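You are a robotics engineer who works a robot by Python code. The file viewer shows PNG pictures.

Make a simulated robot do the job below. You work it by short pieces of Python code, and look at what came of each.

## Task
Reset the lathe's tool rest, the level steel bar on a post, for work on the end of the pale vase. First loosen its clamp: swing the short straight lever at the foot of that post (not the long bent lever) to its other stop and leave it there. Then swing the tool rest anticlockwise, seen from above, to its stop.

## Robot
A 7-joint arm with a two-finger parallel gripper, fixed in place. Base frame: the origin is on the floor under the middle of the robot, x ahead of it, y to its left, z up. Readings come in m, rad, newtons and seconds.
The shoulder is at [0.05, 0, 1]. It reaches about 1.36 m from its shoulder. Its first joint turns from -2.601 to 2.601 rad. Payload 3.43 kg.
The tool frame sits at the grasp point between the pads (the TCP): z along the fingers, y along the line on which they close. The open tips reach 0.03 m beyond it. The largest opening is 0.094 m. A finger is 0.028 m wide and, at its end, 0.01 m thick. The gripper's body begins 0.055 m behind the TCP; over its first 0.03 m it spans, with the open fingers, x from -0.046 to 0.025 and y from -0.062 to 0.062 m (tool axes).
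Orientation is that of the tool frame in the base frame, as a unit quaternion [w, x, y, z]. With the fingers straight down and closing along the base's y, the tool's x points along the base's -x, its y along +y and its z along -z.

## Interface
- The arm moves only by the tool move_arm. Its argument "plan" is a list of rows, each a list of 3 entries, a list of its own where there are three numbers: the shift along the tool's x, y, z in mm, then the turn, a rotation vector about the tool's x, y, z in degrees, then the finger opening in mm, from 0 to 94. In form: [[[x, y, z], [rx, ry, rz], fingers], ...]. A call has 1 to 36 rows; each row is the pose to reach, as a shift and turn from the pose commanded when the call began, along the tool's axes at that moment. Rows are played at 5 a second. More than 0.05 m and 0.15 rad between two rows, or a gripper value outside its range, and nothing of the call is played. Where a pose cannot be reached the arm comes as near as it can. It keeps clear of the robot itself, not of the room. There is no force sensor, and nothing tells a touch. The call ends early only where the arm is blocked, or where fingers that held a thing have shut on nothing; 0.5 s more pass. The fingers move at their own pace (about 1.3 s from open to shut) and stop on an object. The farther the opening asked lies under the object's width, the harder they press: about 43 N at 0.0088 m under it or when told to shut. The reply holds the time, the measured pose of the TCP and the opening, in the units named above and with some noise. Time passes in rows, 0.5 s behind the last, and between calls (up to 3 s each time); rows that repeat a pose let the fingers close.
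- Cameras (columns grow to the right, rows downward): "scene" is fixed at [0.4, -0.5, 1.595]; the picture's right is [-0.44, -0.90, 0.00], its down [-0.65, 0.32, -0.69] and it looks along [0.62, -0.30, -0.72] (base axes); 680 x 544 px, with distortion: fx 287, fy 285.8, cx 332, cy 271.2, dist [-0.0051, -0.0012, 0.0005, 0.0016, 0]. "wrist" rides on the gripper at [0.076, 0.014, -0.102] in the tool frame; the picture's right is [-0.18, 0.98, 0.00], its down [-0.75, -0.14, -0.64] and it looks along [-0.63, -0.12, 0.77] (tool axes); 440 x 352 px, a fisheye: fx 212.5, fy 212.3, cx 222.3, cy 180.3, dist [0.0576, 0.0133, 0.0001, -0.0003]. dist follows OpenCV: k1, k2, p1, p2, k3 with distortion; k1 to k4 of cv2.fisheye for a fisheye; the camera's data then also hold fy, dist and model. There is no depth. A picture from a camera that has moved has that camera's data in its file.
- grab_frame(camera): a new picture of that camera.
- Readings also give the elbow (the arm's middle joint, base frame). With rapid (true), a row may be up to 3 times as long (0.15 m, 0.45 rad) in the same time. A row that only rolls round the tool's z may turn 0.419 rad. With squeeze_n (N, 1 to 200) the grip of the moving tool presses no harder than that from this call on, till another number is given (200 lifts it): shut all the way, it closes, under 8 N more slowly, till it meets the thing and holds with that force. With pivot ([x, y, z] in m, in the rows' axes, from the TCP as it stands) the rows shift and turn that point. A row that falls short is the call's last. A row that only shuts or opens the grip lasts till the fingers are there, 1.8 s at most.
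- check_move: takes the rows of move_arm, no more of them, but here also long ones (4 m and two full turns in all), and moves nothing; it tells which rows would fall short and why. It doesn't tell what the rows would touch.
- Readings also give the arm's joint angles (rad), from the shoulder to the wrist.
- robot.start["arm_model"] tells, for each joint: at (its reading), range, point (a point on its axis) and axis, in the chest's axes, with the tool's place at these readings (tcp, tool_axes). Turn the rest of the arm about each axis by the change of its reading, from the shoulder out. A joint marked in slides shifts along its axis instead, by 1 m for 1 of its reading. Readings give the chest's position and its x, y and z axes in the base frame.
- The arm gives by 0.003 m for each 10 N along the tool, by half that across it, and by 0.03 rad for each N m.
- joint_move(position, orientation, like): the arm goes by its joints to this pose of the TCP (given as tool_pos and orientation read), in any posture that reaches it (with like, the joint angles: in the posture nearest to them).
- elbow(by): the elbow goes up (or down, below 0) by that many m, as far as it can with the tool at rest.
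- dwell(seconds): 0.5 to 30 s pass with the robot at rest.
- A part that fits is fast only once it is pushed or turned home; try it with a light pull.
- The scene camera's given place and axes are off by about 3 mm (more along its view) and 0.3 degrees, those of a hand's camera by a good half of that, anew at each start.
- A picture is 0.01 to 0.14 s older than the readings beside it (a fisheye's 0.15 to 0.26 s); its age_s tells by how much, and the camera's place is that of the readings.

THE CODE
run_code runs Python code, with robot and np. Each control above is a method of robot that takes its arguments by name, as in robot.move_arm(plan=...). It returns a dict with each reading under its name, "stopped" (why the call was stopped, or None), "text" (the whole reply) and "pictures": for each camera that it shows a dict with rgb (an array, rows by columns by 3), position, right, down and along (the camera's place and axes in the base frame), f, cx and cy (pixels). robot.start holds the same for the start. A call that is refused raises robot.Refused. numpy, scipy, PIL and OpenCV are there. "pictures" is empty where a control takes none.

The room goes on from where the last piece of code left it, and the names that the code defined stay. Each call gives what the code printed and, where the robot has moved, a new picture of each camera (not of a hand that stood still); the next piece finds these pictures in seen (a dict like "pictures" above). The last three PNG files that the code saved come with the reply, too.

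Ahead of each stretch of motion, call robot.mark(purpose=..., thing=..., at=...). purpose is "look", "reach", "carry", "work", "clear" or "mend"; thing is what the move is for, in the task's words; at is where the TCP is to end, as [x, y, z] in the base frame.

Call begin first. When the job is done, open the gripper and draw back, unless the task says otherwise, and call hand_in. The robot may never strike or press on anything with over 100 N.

Request:
begin()

```text
The code runs in /workdir/runs/start0.
clock: 0.0
tool_pos: [0.9148, -0.3735, 1.1679]
orientation: [0.0, 0.0, 1.0, -0.001]
grip_width: 0.094
joint angles: [0.408, 1.943, 0.222, 0.29, 0.0, -1.943, -0.408]
elbow: [0.8291, -0.3351, 1.3327]
chest position: [0.0007, -0.0003, 1.0002]
chest axes: [[1.0, 0.0, 0.0], [0.0, 1.0, 0.0], [0.0, 0.0, 1.0]]
at 0 s; pictures: scene, wrist
```

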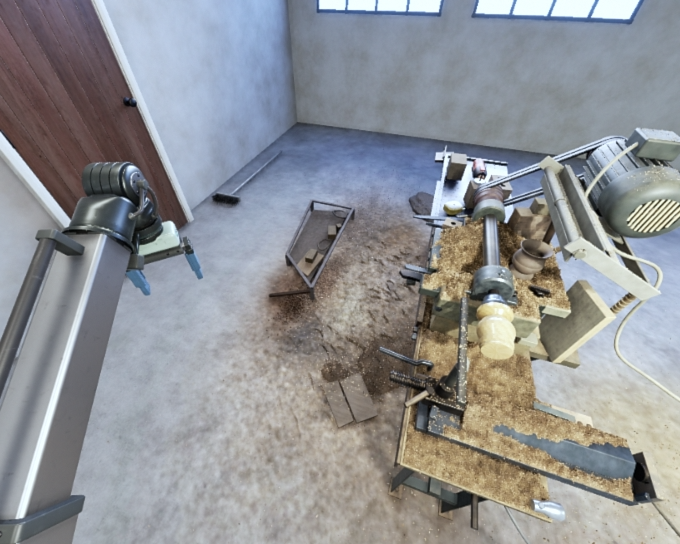

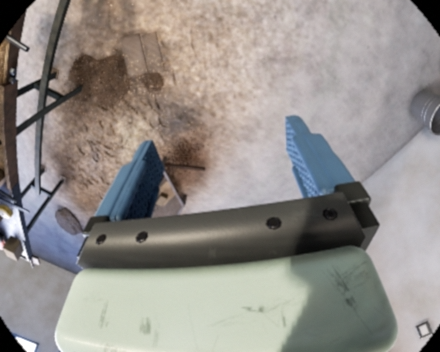

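```python
from PIL import Image
import cv2
print({k:v for k,v in robot.start.items() if k!='pictures'})
for c,p in robot.start['pictures'].items():
    print(c,{k:v for k,v in p.items() if k!='rgb'})
ims=[robot.grab_frame(camera='scene')['pictures']['scene']['rgb'] for i in range(8)]
S0=np.mean(ims,0).astype(np.uint8)
Image.fromarray(S0).crop((360,270,540,450)).resize((1080,1080),Image.BICUBIC).save('a.png')
Image.fromarray(S0).crop((340,120,680,544)).resize((1020,1272),Image.BICUBIC).save('b.png')
```

```text
{'stopped': None, 'text': 'clock: 0.0\ntool_pos: [0.9148, -0.3735, 1.1679]\norientation: [0.0, 0.0, 1.0, -0.001]\ngrip_width: 0.094\njoint angles: [0.408, 1.943, 0.222, 0.29, 0.0, -1.943, -0.408]\nelbow: [0.8291, -0.3351, 1.3327]\nchest position: [0.0007, -0.0003, 1.0002]\nchest axes: [[1.0, 0.0, 0.0], [0.0, 1.0, 0.0], [0.0, 0.0, 1.0]]', 'clock': 0.0, 'tool_pos': [0.9148, -0.3735, 1.1679], 'orientation': [0.0, 0.0, 1.0, -0.001], 'grip_width': 0.094, 'joint angles': [0.408, 1.943, 0.222, 0.29, 0.0, -1.943, -0.408], 'elbow': [0.8291, -0.3351, 1.3327], 'chest position': [0.0007, -0.0003, 1.0002], 'chest axes': [[1.0, 0.0, 0.0], [0.0, 1.0, 0.0], [0.0, 0.0, 1.0]], 'arm_model': {'at': [0.40823, 1.9429, 0.22113, 0.28972, -0.00017, -1.94273, -0.40823], 'range': [[-2.56563, 2.56563], [0.66323, 2.40855], [0.0, 0.33161], [0.0, 0.33161], [-2.86234, 2.86234], [-2.00713, 2.00713], [-3.00197, 3.00197]], 'point': [[0.05, 0.0, -0.13], [0.05, 0.0, 0.0], [0.564, -0.2224, 0.2186], [0.8288, -0.3369, 0.3312], [0.8288, -0.3369, 0.3312], [0.9143, -0.3739, 0.3675], [0.9143, -0.3739, 0.3025]], 'axis': [[0.0, 0.0, -1.0], [-0.397, -0.9178, 0.0], [0.855, -0.3699, 0.3636], [0.855, -0.3699, 0.3636], [0.855, -0.3699, 0.3636], [-0.3971, -0.9178, 0.0001], [0.0001, -0.0001, -1.0]], 'slides': [False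, False, True, True, False, False, False], 'tcp': [0.9143, -0.3739, 0.1675], 'tool_axes': [[-1.0, 0.0001, -0.0001], [0.0001, 1.0, -0.0001], [0.0001, -0.0001, -1.0]]}}
scene {'position': array([ 0.4  , -0.5  ,  1.595]), 'right': array([-0.4351, -0.9004,  0.    ]), 'down': array([-0.6526,  0.3153, -0.689 ]), 'along': array([ 0.6204, -0.2998, -0.7248]), 'f': 287.0, 'cx': 332.0, 'cy': 271.2, 'fy': 285.8, 'dist': array([-0.0051, -0.0012,  0.0005,  0.0016,  0.    ]), 'model': 'radial', 'age_s': 0.031}
wrist {'position': array([ 0.8385, -0.3591,  1.2702]), 'right': array([1.836e-01, 9.830e-01, 9.000e-04]), 'down': array([ 0.7535, -0.1413,  0.642 ]), 'along': array([ 0.6312, -0.1172, -0.7668]), 'f': 212.5, 'cx': 222.3, 'cy': 180.3, 'fy': 212.3, 'dist': array([ 0.0576,  0.0133,  0.0001, -0.0003]), 'model': 'fisheye', 'age_s': 0.182}
at 0 s; pictures: a.png, b.png
```

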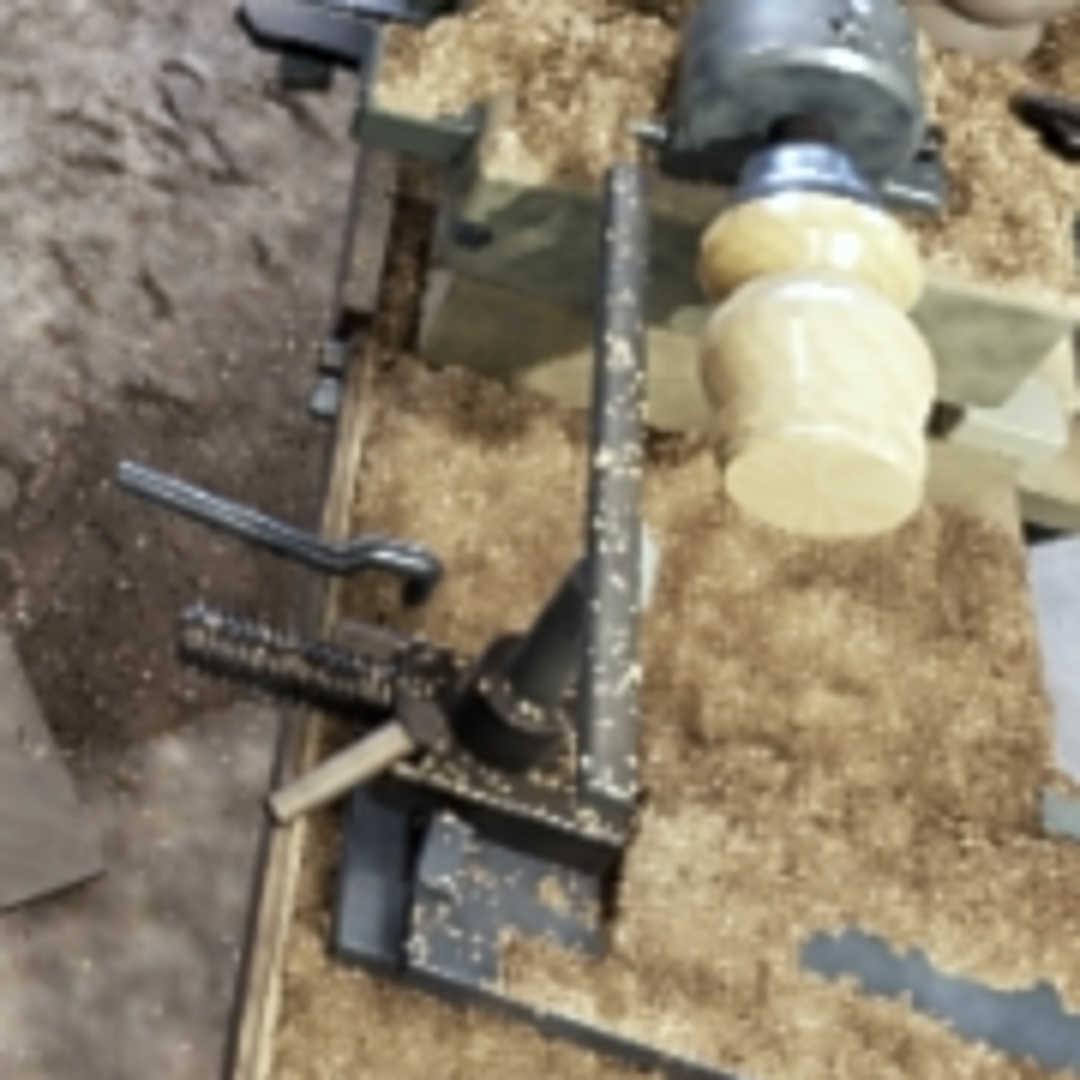

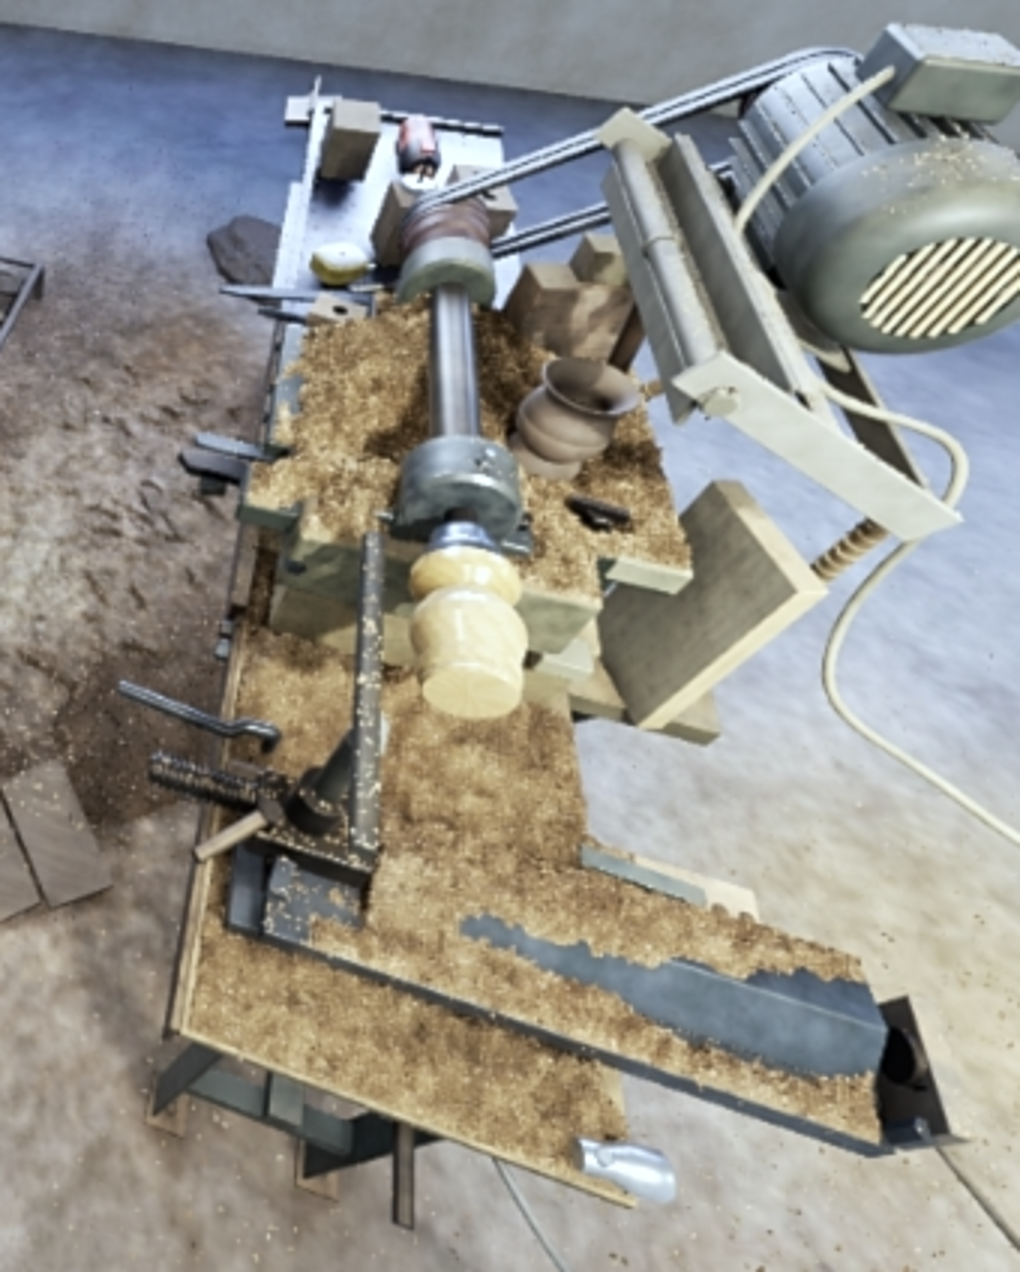

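```python
from scipy.spatial.transform import Rotation as Rot
def K(p): return np.array([[p['f'],0,p['cx']],[0,p['fy'],p['cy']],[0,0,1.]])
def Rc(p): return np.stack([p['right'],p['down'],p['along']],1)
def ray(p,u,v):
    pt=np.array([[[u,v]]],float)
    if p['model']=='fisheye': q=cv2.fisheye.undistortPoints(pt,K(p),np.array(p['dist'],float))[0,0]
    else: q=cv2.undistortPoints(pt,K(p),np.array(p['dist'],float))[0,0]
    d=Rc(p)@np.array([q[0],q[1],1]); return np.array(p['position']),d/np.linalg.norm(d)
def proj(p,X):
    X=np.atleast_2d(np.array(X,float)); c=(X-p['position'])@Rc(p)
    if p['model']=='fisheye': return cv2.fisheye.projectPoints(c[None],np.zeros(3),np.zeros(3),K(p),np.array(p['dist'],float))[0][0]
    return cv2.projectPoints(c,np.zeros(3),np.zeros(3),K(p),np.array(p['dist'],float))[0][:,0]
def atz(p,u,v,z):
    o,d=ray(p,u,v); return o+d*(z-o[2])/d[2]
def tri(*rs):
    A=sum(np.eye(3)-np.outer(d,d) for o,d in rs); b=sum((np.eye(3)-np.outer(d,d))@o for o,d in rs)
    X=np.linalg.solve(A,b); return X,[round(float(np.linalg.norm(np.cross(X-o,d))),4) for o,d in rs]
def avg(cam,n=8):
    ps=[robot.grab_frame(camera=cam)['pictures'][cam] for i in range(n)]
    p=dict(ps[-1]); p['rgb']=np.mean([q['rgb'] for q in ps],0).astype(np.uint8)
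    for k in ['position','right','down','along']: p[k]=np.mean([q[k] for q in ps],0)
    return p
def crop(p,box,s,name,g=1.0,pts=None):
    im=(255*(p['rgb']/255.)**g).astype(np.uint8)
    im=np.array(Image.fromarray(im).crop(box).resize(((box[2]-box[0])*s,(box[3]-box[1])*s),Image.BICUBIC))
    if pts is not None:
        for u,v in proj(p,pts): cv2.circle(im,(int((u+.5-box[0])*s),int((v+.5-box[1])*s)),3,(255,0,0),-1)
    Image.fromarray(im).save(name)
np.set_printoptions(precision=4,suppress=True)
s0=avg('scene',12); w0=avg('wrist')
crop(s0,(385,345,475,425),12,'a.png',0.6)
crop(w0,(0,0,150,300),4,'b.png',0.7)
print(tri(ray(s0,379.5,348.5),ray(w0,27,48)))
for z in [0.8,0.9,1.0,1.1]:
    print(z,[atz(s0,*uv,z) for uv in [(406,404),(428,392),(464,298),(461,403),(445,386)]])
```

```text
(array([ 0.725 , -0.8176,  0.8016]), [0.0013, 0.0013])
0.8 [array([ 0.5561, -0.793 ,  0.8   ]), array([ 0.5559, -0.8657,  0.8   ]), array([ 0.762 , -1.1889,  0.8   ]), array([ 0.4946, -0.926 ,  0.8   ]), array([ 0.5486, -0.9186,  0.8   ])]
0.9 [array([ 0.5365, -0.7561,  0.9   ]), array([ 0.5363, -0.8197,  0.9   ]), array([ 0.7165, -1.1022,  0.9   ]), array([ 0.4827, -0.8724,  0.9   ]), array([ 0.5299, -0.8659,  0.9   ])]
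1.0 [array([ 0.5168, -0.7193,  1.    ]), array([ 0.5167, -0.7737,  1.    ]), array([ 0.6709, -1.0156,  1.    ]), array([ 0.4708, -0.8189,  1.    ]), array([ 0.5112, -0.8133,  1.    ])]
1.1 [array([ 0.4972, -0.6824,  1.1   ]), array([ 0.4971, -0.7277,  1.1   ]), array([ 0.6254, -0.9289,  1.1   ]), array([ 0.4589, -0.7653,  1.1   ]), array([ 0.4926, -0.7606,  1.1   ])]
at 0 s; pictures: a.png, b.png
```

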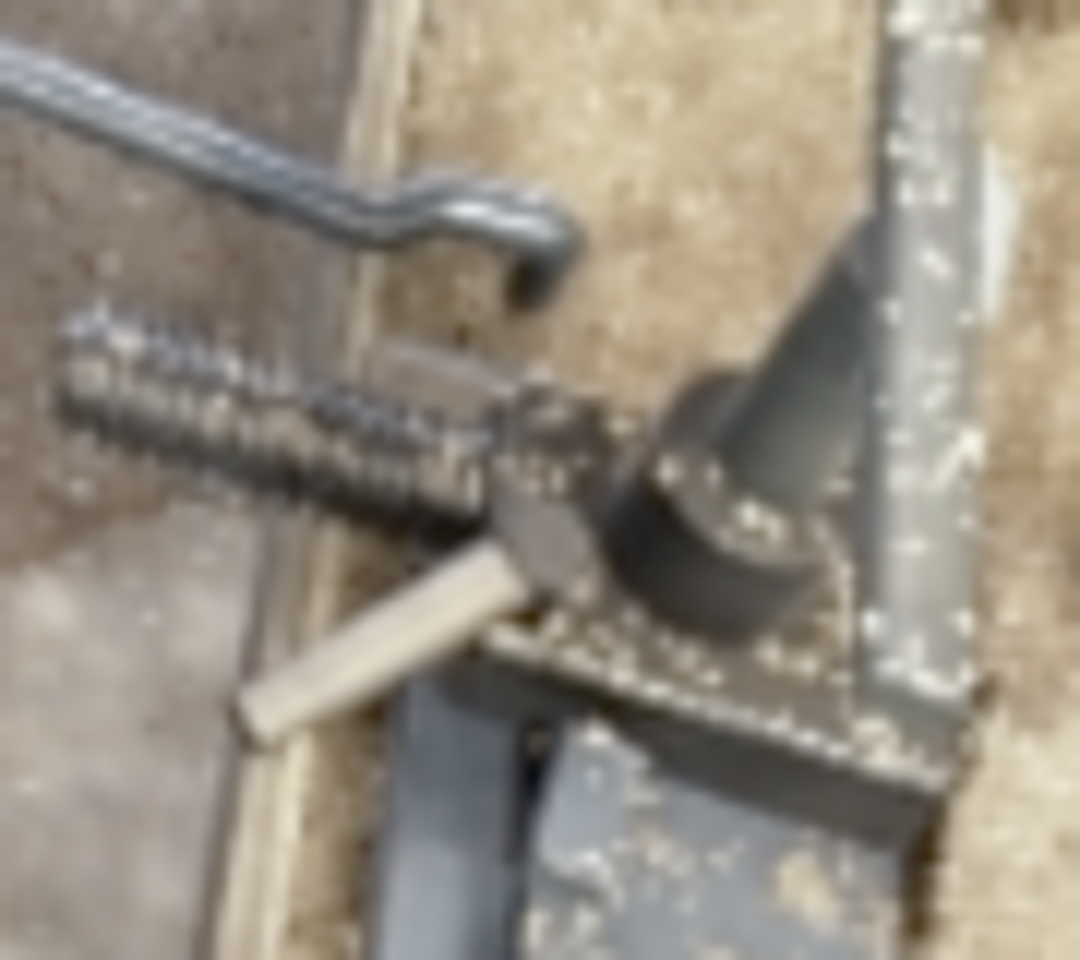

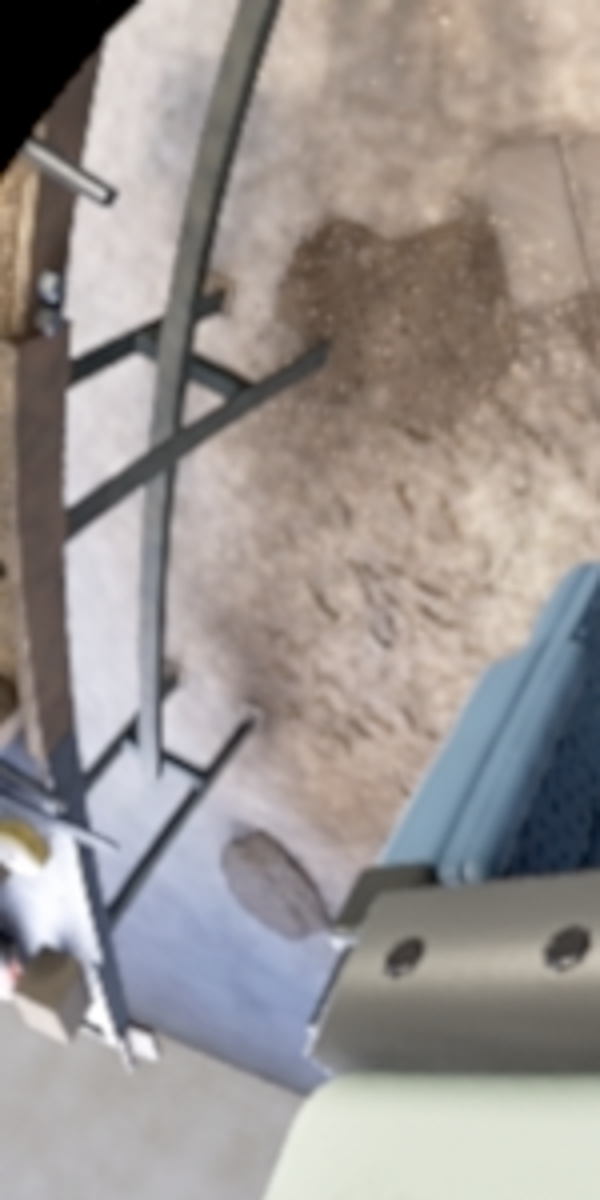

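```python
from scipy.spatial.transform import Slerp
def q2R(q): return Rot.from_quat([q[1],q[2],q[3],q[0]]).as_matrix()
Pc=np.array([0.9144,-0.3738,1.1677]); Rcm=q2R([0,0,1,0])
def rows_of(poses):
    return [[list(map(float,Rcm.T@(P-Pc)*1000)),list(map(float,np.degrees(Rot.from_matrix(Rcm.T@R).as_rotvec()))),float(g)] for P,R,g in poses]
def seg(P0,R0,P1,R1,g0,g1,v=0.04,w=0.12,n=None,ease=True):
    rv=Rot.from_matrix(R0.T@R1).as_rotvec()
    k=1.5 if ease else 1
    if n is None: n=max(2,int(np.ceil(k*max(np.linalg.norm(P1-P0)/v,np.linalg.norm(rv)/w))))
    out=[]
    for i in range(1,n+1):
        t=i/n; s=t*t*(3-2*t) if ease else t
        out.append((P0+(P1-P0)*s,R0@Rot.from_rotvec(rv*s).as_matrix(),g1))
    return out
def play(poses,**kw):
    global Pc,Rcm,last
    r=robot.move_arm(plan=rows_of(poses),**kw); last=r
    print(r['text'])
    if r['stopped'] is None: Pc,Rcm=poses[-1][0].copy(),poses[-1][1].copy()
    else: Pc,Rcm=np.array(r['tool_pos']),q2R(r['orientation'])
    print('stopped',r['stopped'],'err mm',(np.array(r['tool_pos'])-poses[-1][0])*1000,'deg',np.degrees(Rot.from_matrix(q2R(r['orientation'])@poses[-1][1].T).as_rotvec()))
    return r
def chk(poses): print(robot.check_move(plan=rows_of(poses))['text'])
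def ori(az,tilt):
    # az: azimuth of the camera side (tool x); tilt: body leans toward that side
    a=np.radians(az); t=np.radians(tilt); h=np.array([np.cos(a),np.sin(a),0]); up=np.array([0,0,1.])
    z=-(np.cos(t)*up+np.sin(t)*h); x=np.cos(t)*h-np.sin(t)*up
    return np.stack([x,np.cross(z,x),z],1)
P1=np.array([0.555,-0.69,0.99]); R1=ori(90,15)
ps=seg(Pc,Rcm,P1,R1,94,94,v=0.048,w=0.14)
print(len(ps)); chk(ps)
```

```text
18
every row is in reach
at 0 s; pictures: scene, wrist
```

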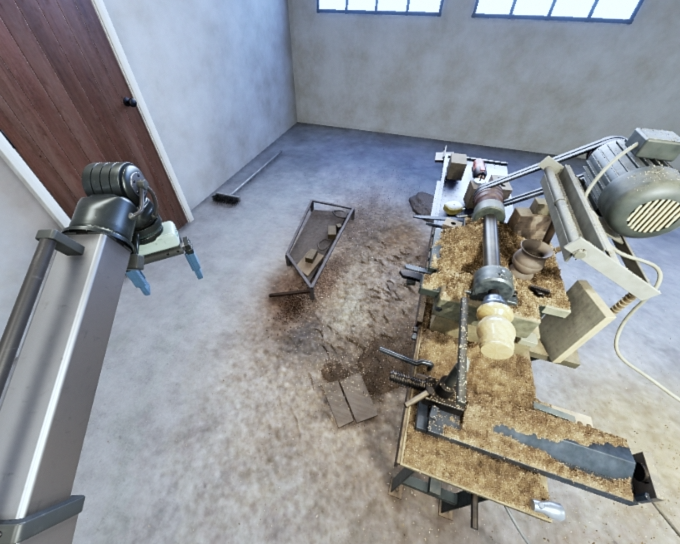

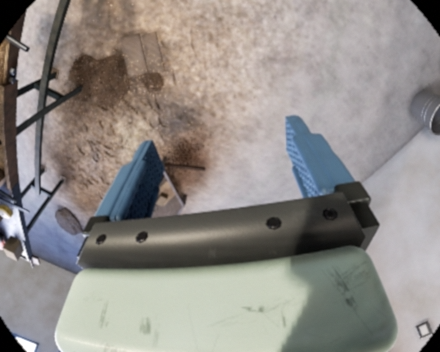

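```python
robot.mark(purpose='reach',thing='short straight clamp lever',at=P1.tolist())
ps=seg(Pc,Rcm,P1,R1,70,70,v=0.048,w=0.14)
play(ps)
s1=avg('scene'); w1=avg('wrist')
crop(w1,(60,0,380,240),4,'a.png',0.7)
```

```text
clock: 4.0
tool_pos: [0.5559, -0.6902, 0.9902]
orientation: [0.092, 0.702, 0.701, -0.091]
grip_width: 0.0698
joint angles: [0.901, 1.792, 0.136, 0.197, -0.161, -1.587, 0.653]
elbow: [0.4931, -0.5601, 1.162]
joints allow a turn about the tool's z of: [2.269, -3.665]
chest position: [0.0007, -0.0003, 1.0002]
chest axes: [[1.0, 0.0, 0.0], [0.0, 1.0, 0.0], [0.0, 0.0, 1.0]]
stopped None err mm [ 0.9 -0.2  0.2] deg [ 0.1372 -0.0909 -0.0697]
at 4 s; pictures: scene, wrist, a.png
```

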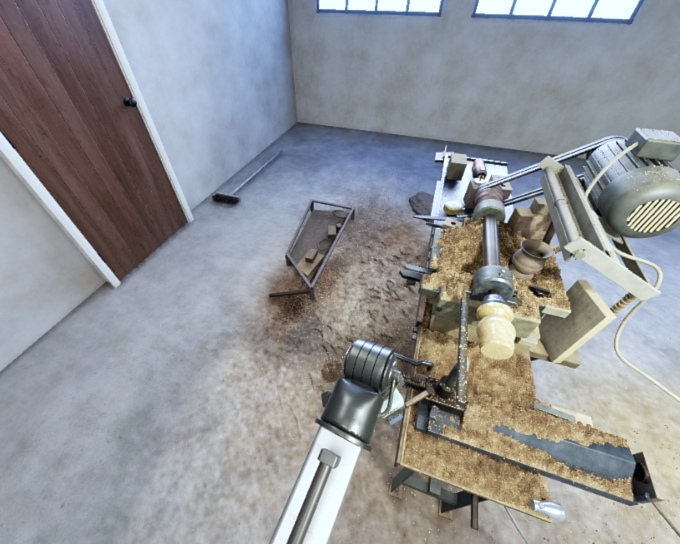

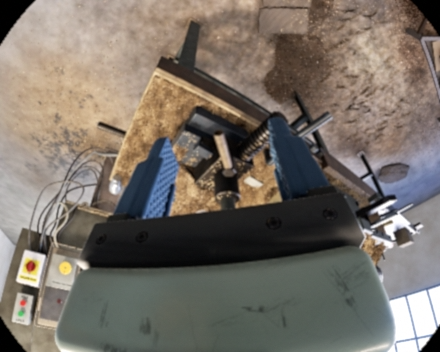

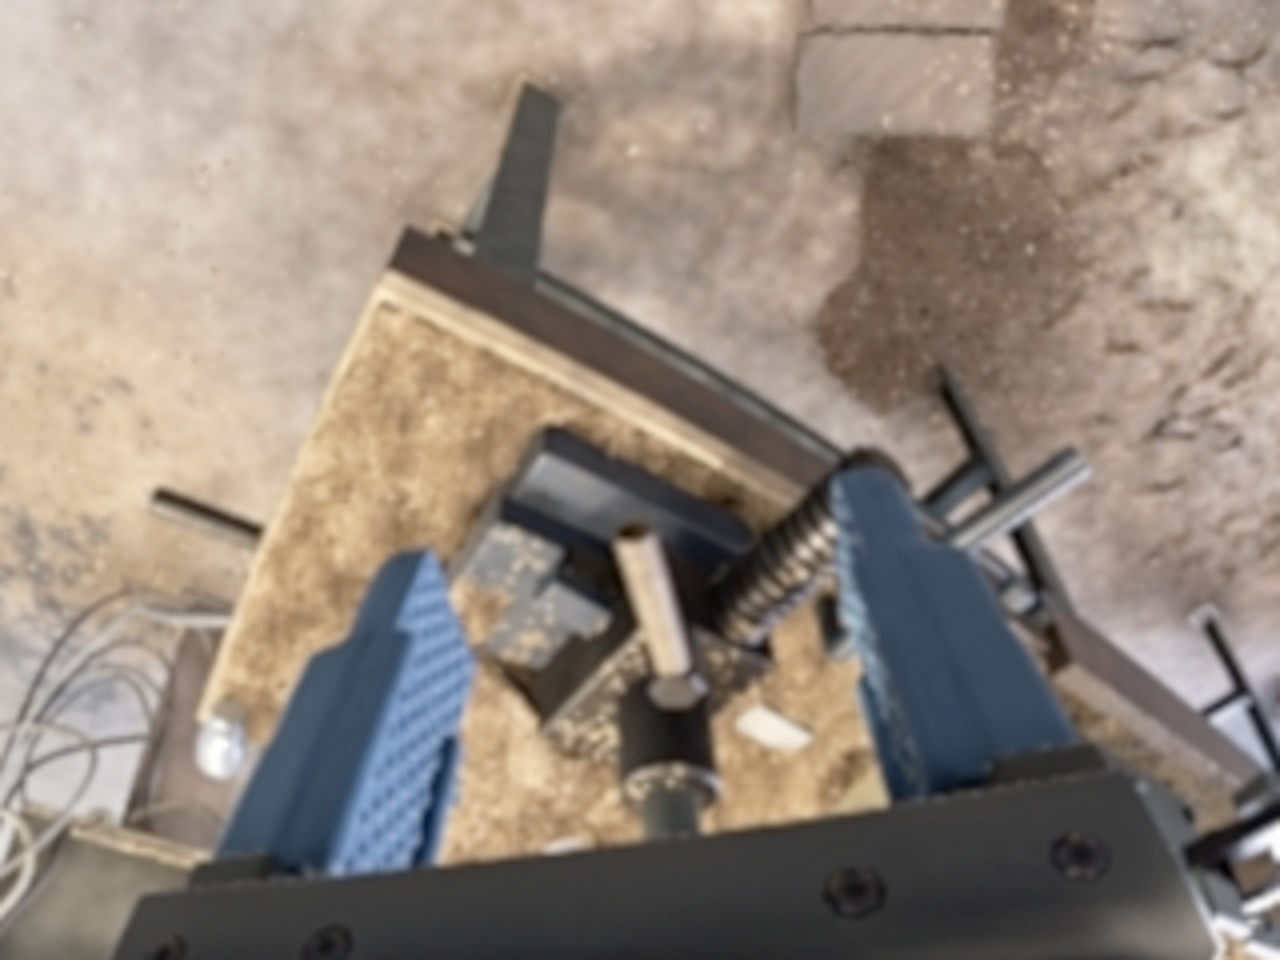

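```python
w1=avg('wrist',16)
def virt(p,target,fov,name,up=(0,0,1),size=1000,g=0.6,pts=None):
    a=np.array(target)-p['position']; a/=np.linalg.norm(a); r=np.cross(a,up); r/=np.linalg.norm(r); d=np.cross(a,r)
    f=size/2/np.tan(np.radians(fov/2))
    uu,vv=np.meshgrid(np.arange(size),np.arange(size))
    X=p['position']+a+((uu-size/2)/f)[...,None]*r+((vv-size/2)/f)[...,None]*d
    m=proj(p,X.reshape(-1,3)).reshape(size,size,2).astype(np.float32)
    im=cv2.remap((255*(p['rgb']/255.)**g).astype(np.uint8),m[...,0],m[...,1],cv2.INTER_CUBIC)
    v=dict(position=p['position'],right=r,down=d,along=a,f=f,fy=f,cx=size/2,cy=size/2,dist=np.zeros(5),model='radial',rgb=im.copy())
    if pts is not None:
        for u,w in proj(v,pts): cv2.circle(im,(int(u),int(w)),3,(255,0,0),-1)
    Image.fromarray(im).save(name); return v
print(tri(ray(s0,405.3,404),ray(w1,217.5,133.3)))
print(tri(ray(s0,427,392),ray(w1,228,168)))
T=tri(ray(s0,427,392),ray(w1,228,168))[0]
vs0=virt(s0,T,16,'a.png'); vw1=virt(w1,T,32,'b.png')
```

```text
(array([ 0.5417, -0.7637,  0.8743]), [0.0006, 0.0006])
(array([ 0.5426, -0.828 ,  0.8782]), [0.001, 0.001])
at 4 s; pictures: a.png, b.png
```

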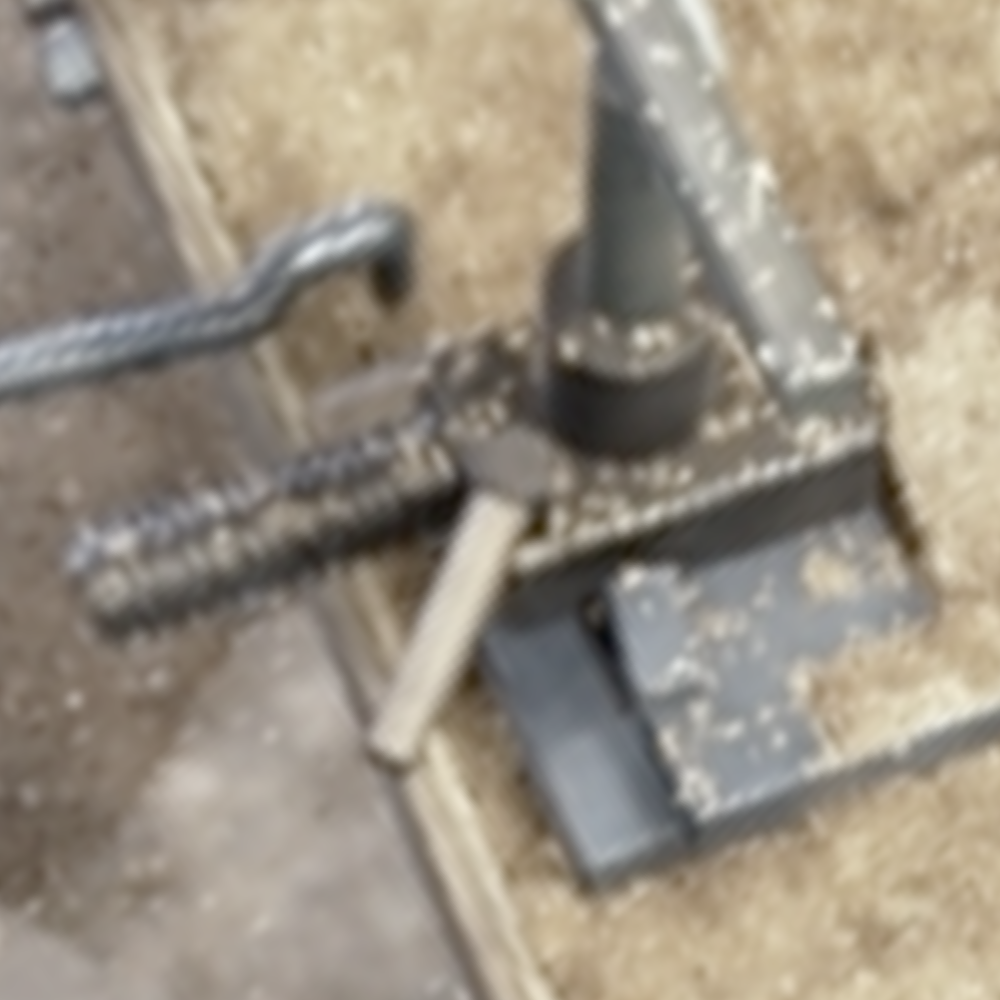

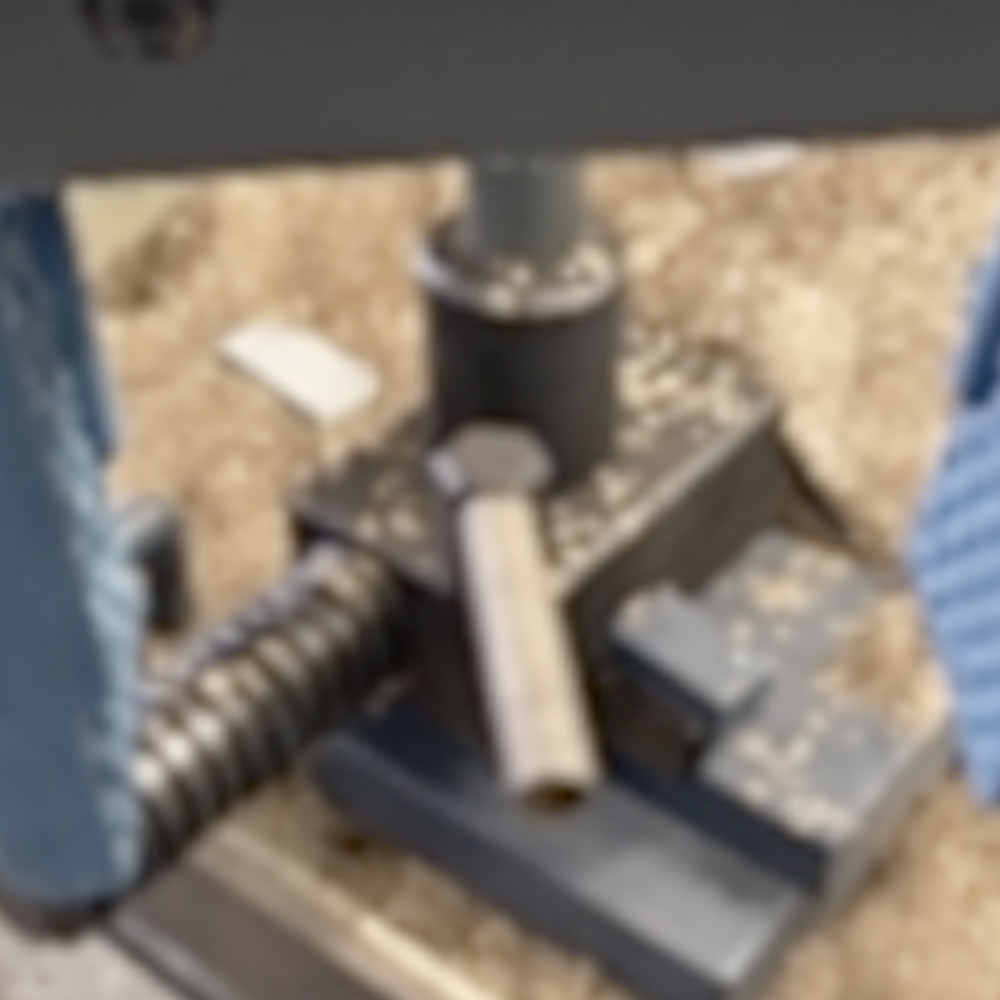

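```python
for n,a,b in [('hub top',(510,460),(492,455)),('tip',(392,755),(553,793)),('collar top',(632,318),(522,255)),('block corner near',(520,570),(560,600)),('block corner right',(880,428),(778,402)),('rod end',(90,580),(45,880)),('plate corner',(592,872),(728,980))]:
    print(n,tri(ray(vs0,*a),ray(vw1,*b)))
print('long lever tip',tri(ray(s0,379.5,348.5),ray(w1,330,115.5),ray(w0,27,48)))
crop(s0,(420,280,530,420),8,'a.png',0.8)
crop(s1,(300,320,480,480),6,'b.png',0.8)
```

```text
hub top (array([ 0.5434, -0.8361,  0.8823]), [0.0003, 0.0003])
tip (array([ 0.5412, -0.7646,  0.8717]), [0.0006, 0.0006])
collar top (array([ 0.5314, -0.8728,  0.8998]), [0.0021, 0.0021])
block corner near (array([ 0.5336, -0.8206,  0.8611]), [0.0012, 0.0012])
block corner right (array([ 0.4734, -0.896 ,  0.8461]), [0.0004, 0.0004])
rod end (array([ 0.6279, -0.7888,  0.8355]), [0.0033, 0.0033])
plate corner (array([ 0.5015, -0.7882,  0.786 ]), [0.0015, 0.0015])
long lever tip (array([ 0.7245, -0.8185,  0.8026]), [0.0024, 0.0027, 0.0013])
at 4 s; pictures: a.png, b.png
```

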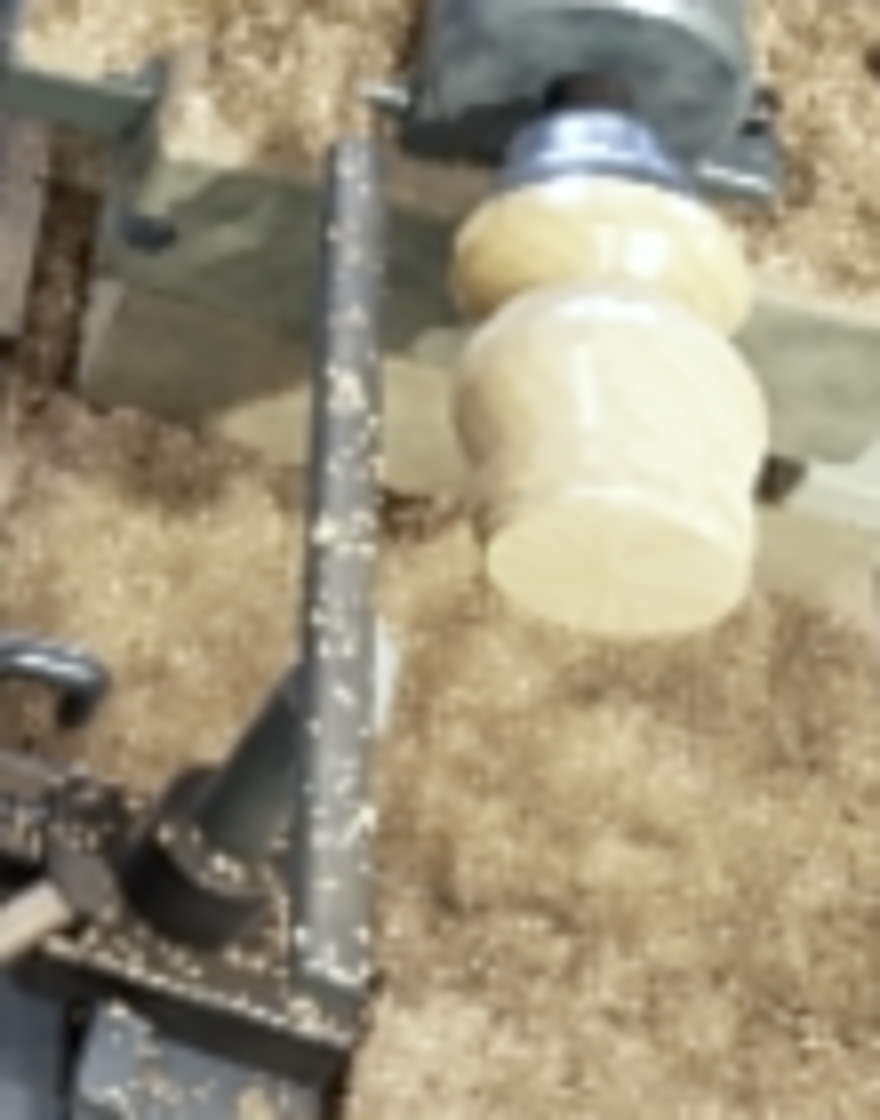

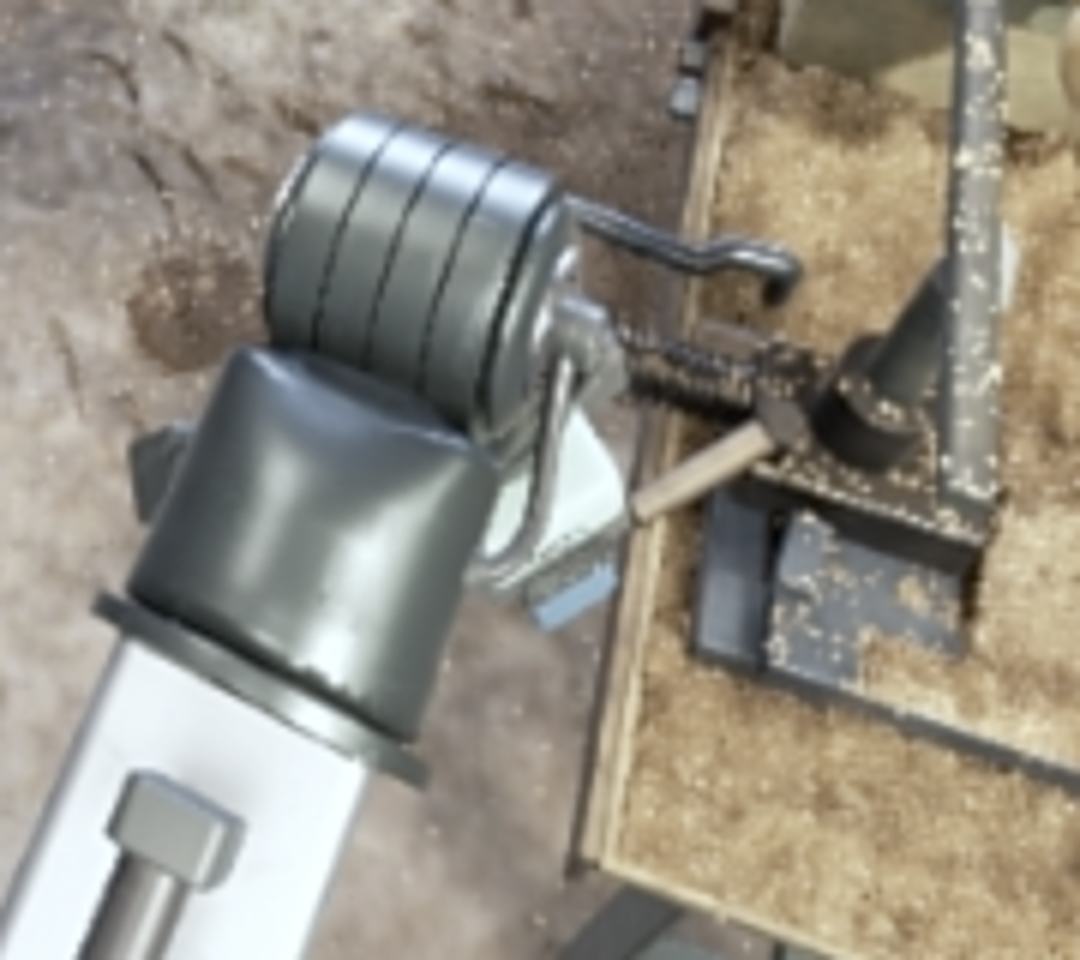

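```python
post=np.array([0.5325,-0.8735])
pts=[[post[0]+0.0135*np.cos(a),post[1]+0.0135*np.sin(a),z] for z in [0.9,0.95,1.0] for a in np.linspace(0,6.28,24)]
v=virt(s0,[0.53,-0.875,0.97],18,'a.png',pts=pts,g=0.7)
for z in [0.98,1.0,1.02]:
    print(z,atz(s0,461.5,402,z),atz(s0,464,297.5,z))
r=robot.grab_frame(camera='wrist'); print(r['text'])
H=np.array([0.5432,-0.8361,0.0])
def lev(az,rad=0.062,z=0.879,tilt=55):
    a=np.radians(az); return H+np.array([rad*np.cos(a),rad*np.sin(a),z]),ori(az,tilt)
chk([(*lev(a),50) for a in [100,120,140,160,180,200]])
chk([(*lev(a),50) for a in [100,80,60,40,20,0]])
```

```text
0.98 [ 0.4743 -0.8319  0.98  ] [ 0.6814 -1.0341  0.98  ]
1.0 [ 0.4719 -0.8211  1.    ] [ 0.6722 -1.0168  1.    ]
1.02 [ 0.4694 -0.8103  1.02  ] [ 0.6631 -0.9994  1.02  ]
taken
every row is in reach
would fall short: row 6 (row 6: joint 6 at its end (1 is at the shoulder); short by 0.01 m and 0.175 rad; no clear posture reaches the last pose from here; it does with the tool turned by [-0.105, -0.192, 0.157] rad about the base axes)
at 4 s; pictures: scene, wrist, a.png
```

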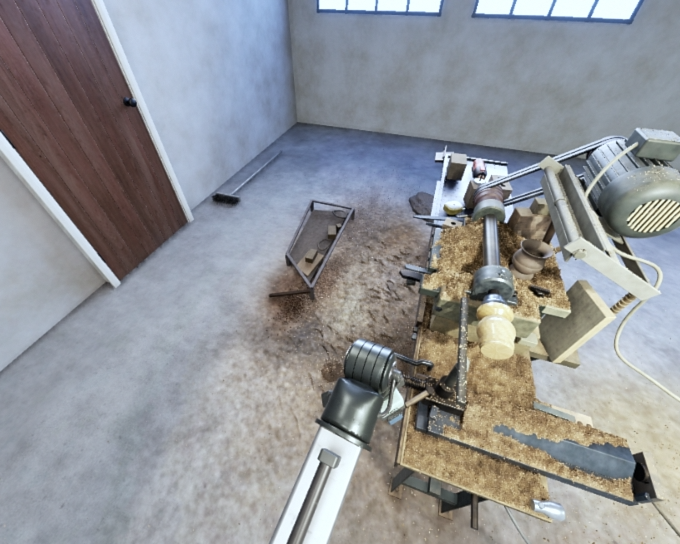

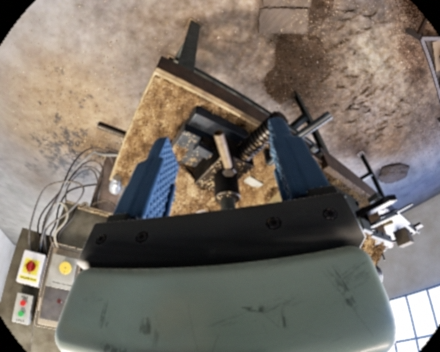

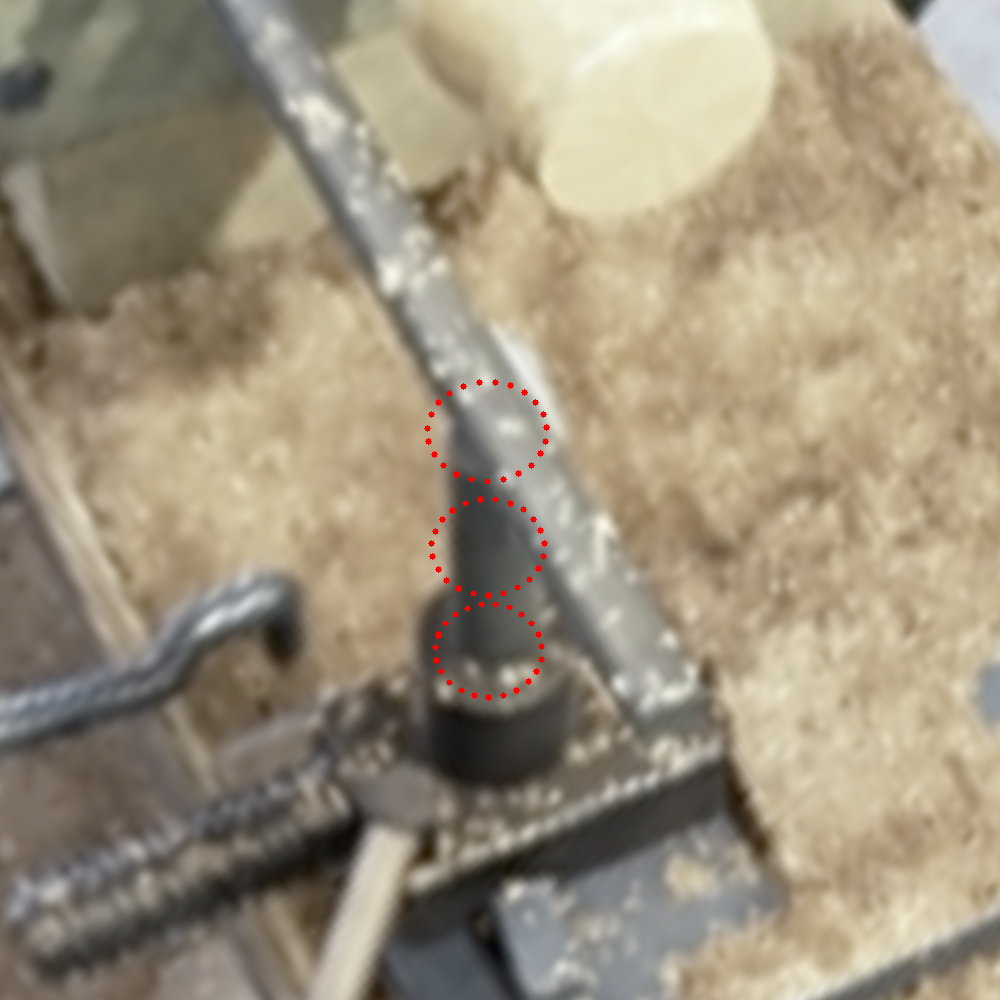

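```python
def lev(az,rad=0.066,z=0.879,tilt=55):
    a=np.radians(az); return H+np.array([rad*np.cos(a),rad*np.sin(a),z]),ori(az,tilt)
P2,R2=lev(91.5)
robot.mark(purpose='reach',thing='short straight clamp lever',at=P2.tolist())
play(seg(Pc,Rcm,P2,R2,44,44,v=0.025,w=0.11))
s2=avg('scene'); w2=avg('wrist')
crop(w2,(100,50,340,240),5,'a.png',0.6,pts=[[0.5434,-0.8361,0.8823],[0.5412,-0.7646,0.8725],P2])
crop(s2,(320,320,480,480),6,'b.png',0.8)
```

```text
clock: 6.5
tool_pos: [0.5435, -0.7703, 0.8791]
orientation: [0.331, 0.618, 0.635, -0.323]
grip_width: 0.0441
joint angles: [0.894, 1.562, 0.11, 0.169, -0.723, -0.855, 0.935]
elbow: [0.4741, -0.5303, 0.9938]
joints allow a turn about the tool's z of: [2.094, -3.84]
chest position: [0.0007, -0.0003, 1.0002]
chest axes: [[1.0, 0.0, 0.0], [0.0, 1.0, 0.0], [0.0, 0.0, 1.0]]
stopped None err mm [ 2.0277 -0.1774  0.1   ] deg [-0.1252  0.0595  0.0219]
at 6 s; pictures: scene, wrist, a.png, b.png
```

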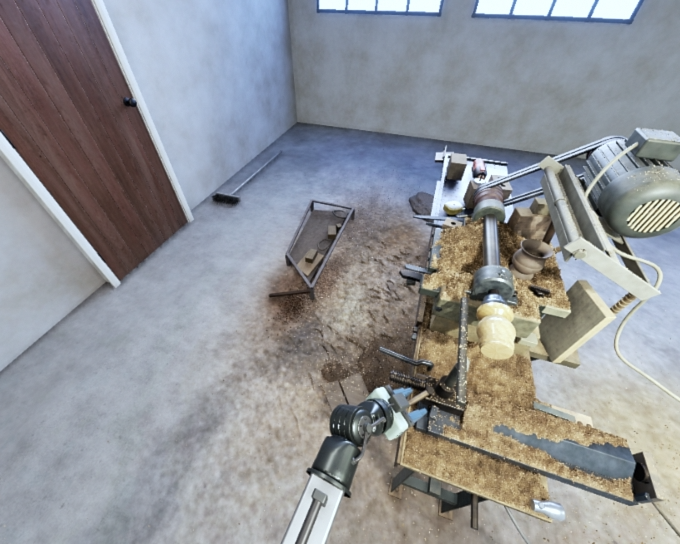

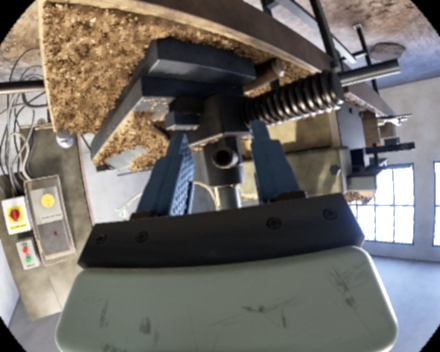

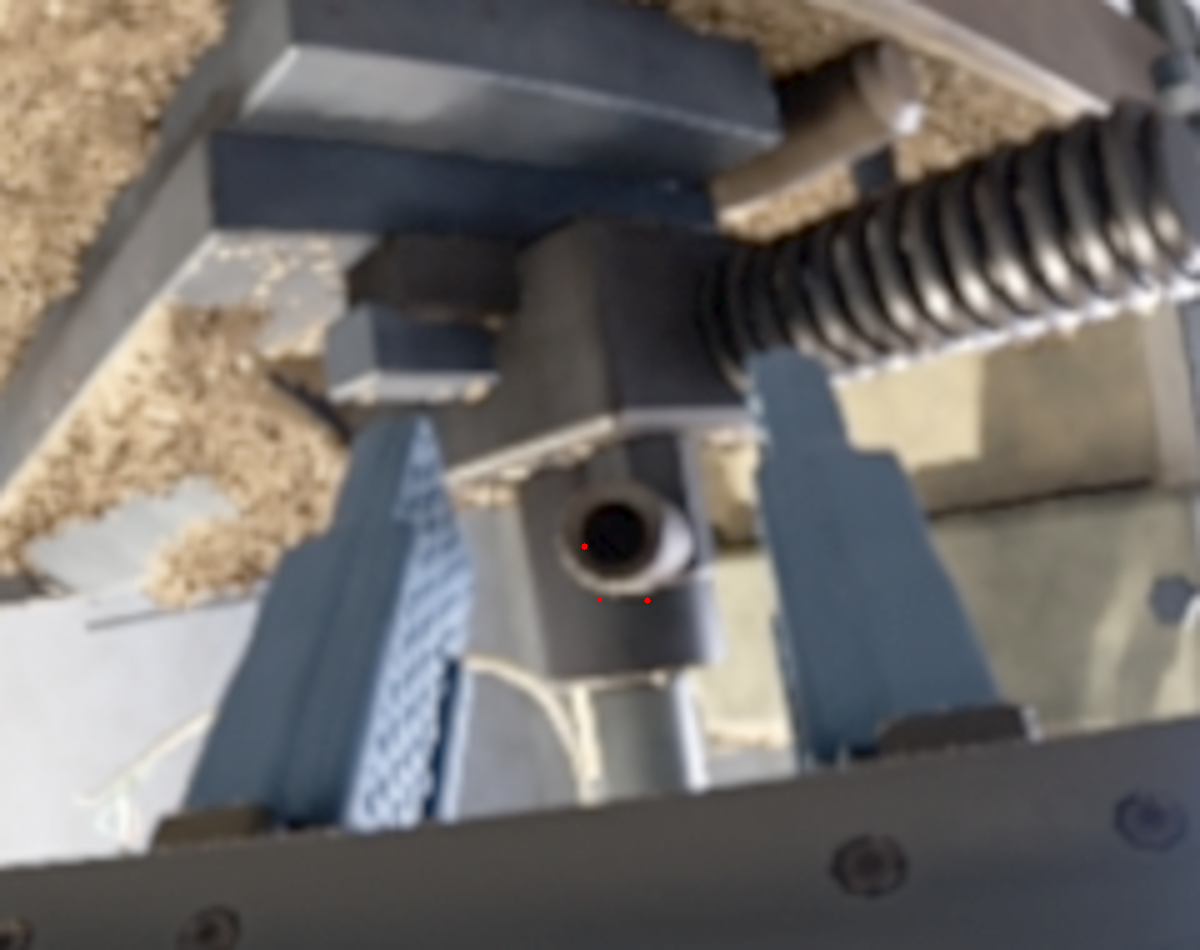

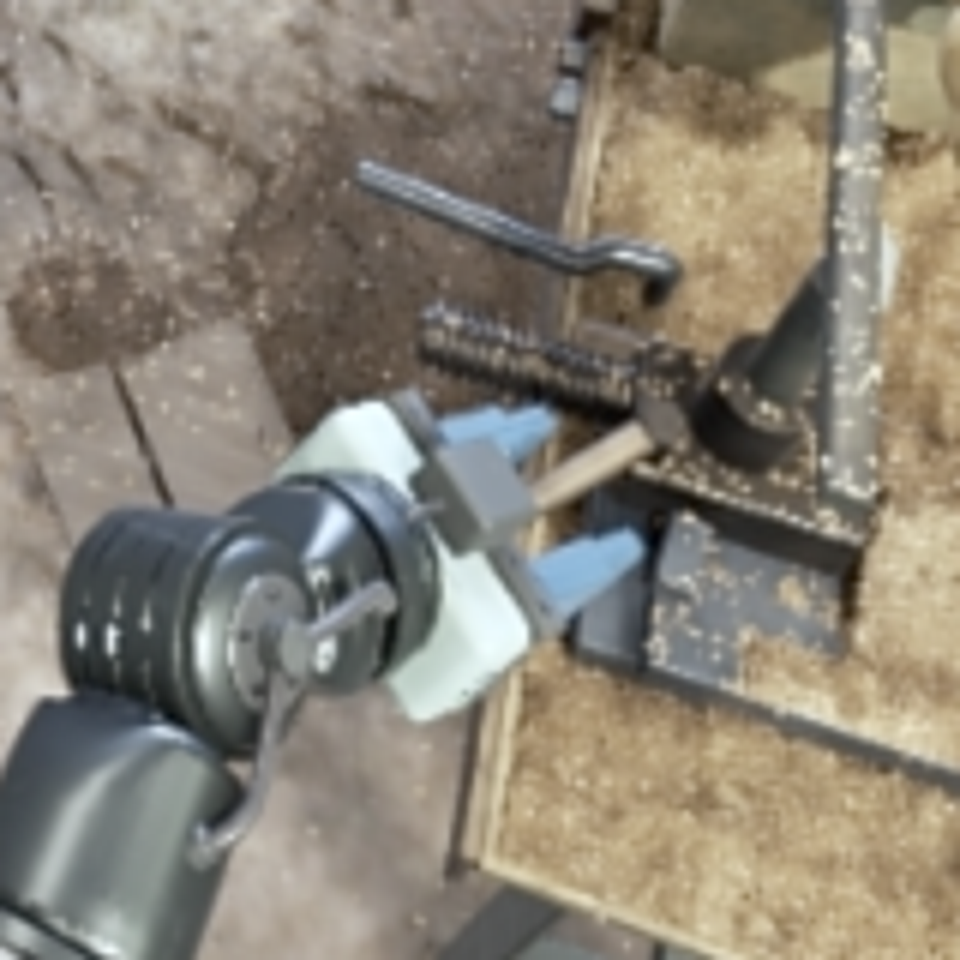

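```python
p0=robot.start['pictures']['wrist']; R0=q2R(robot.start['orientation'])
def pose_of(p):
    Rt=Rc(p)@CT.T; return p['position']-Rt@ct,Rt
lp=last['pictures']['wrist'] if last['pictures'] else None
CT=R0.T@Rc(p0); ct=R0.T@(p0['position']-robot.start['tool_pos']); print(ct)
if lp is not None:
    Rl=q2R(last['orientation']); print(Rl.T@(lp['position']-last['tool_pos']))
print(pose_of(w2)[0]-Pc)
for i in range(5): print(pose_of(robot.grab_frame(camera='wrist')['pictures']['wrist'])[0]-Pc)
print('tip',tri(ray(vs0,392,755),ray(vw1,553,793),ray(w2,221.9,156.9)), tri(ray(vw1,553,793),ray(w2,221.9,156.9)))
vw2=virt(w2,[0.543,-0.836,0.875],36,'a.png')
```

```text
[ 0.0763  0.0142 -0.1023]
[ 0.0014 -0.0001  0.0006]
[ 0.0014 -0.0001  0.0006]
[ 0.0014 -0.0001  0.0006]
[ 0.0014 -0.0001  0.0006]
[ 0.0014 -0.0001  0.0006]
[ 0.0014 -0.0001  0.0006]
tip (array([ 0.5423, -0.7647,  0.8717]), [0.0016, 0.0007, 0.0022]) (array([ 0.5431, -0.7648,  0.872 ]), [0.0014, 0.0014])
at 6 s; pictures: a.png
```

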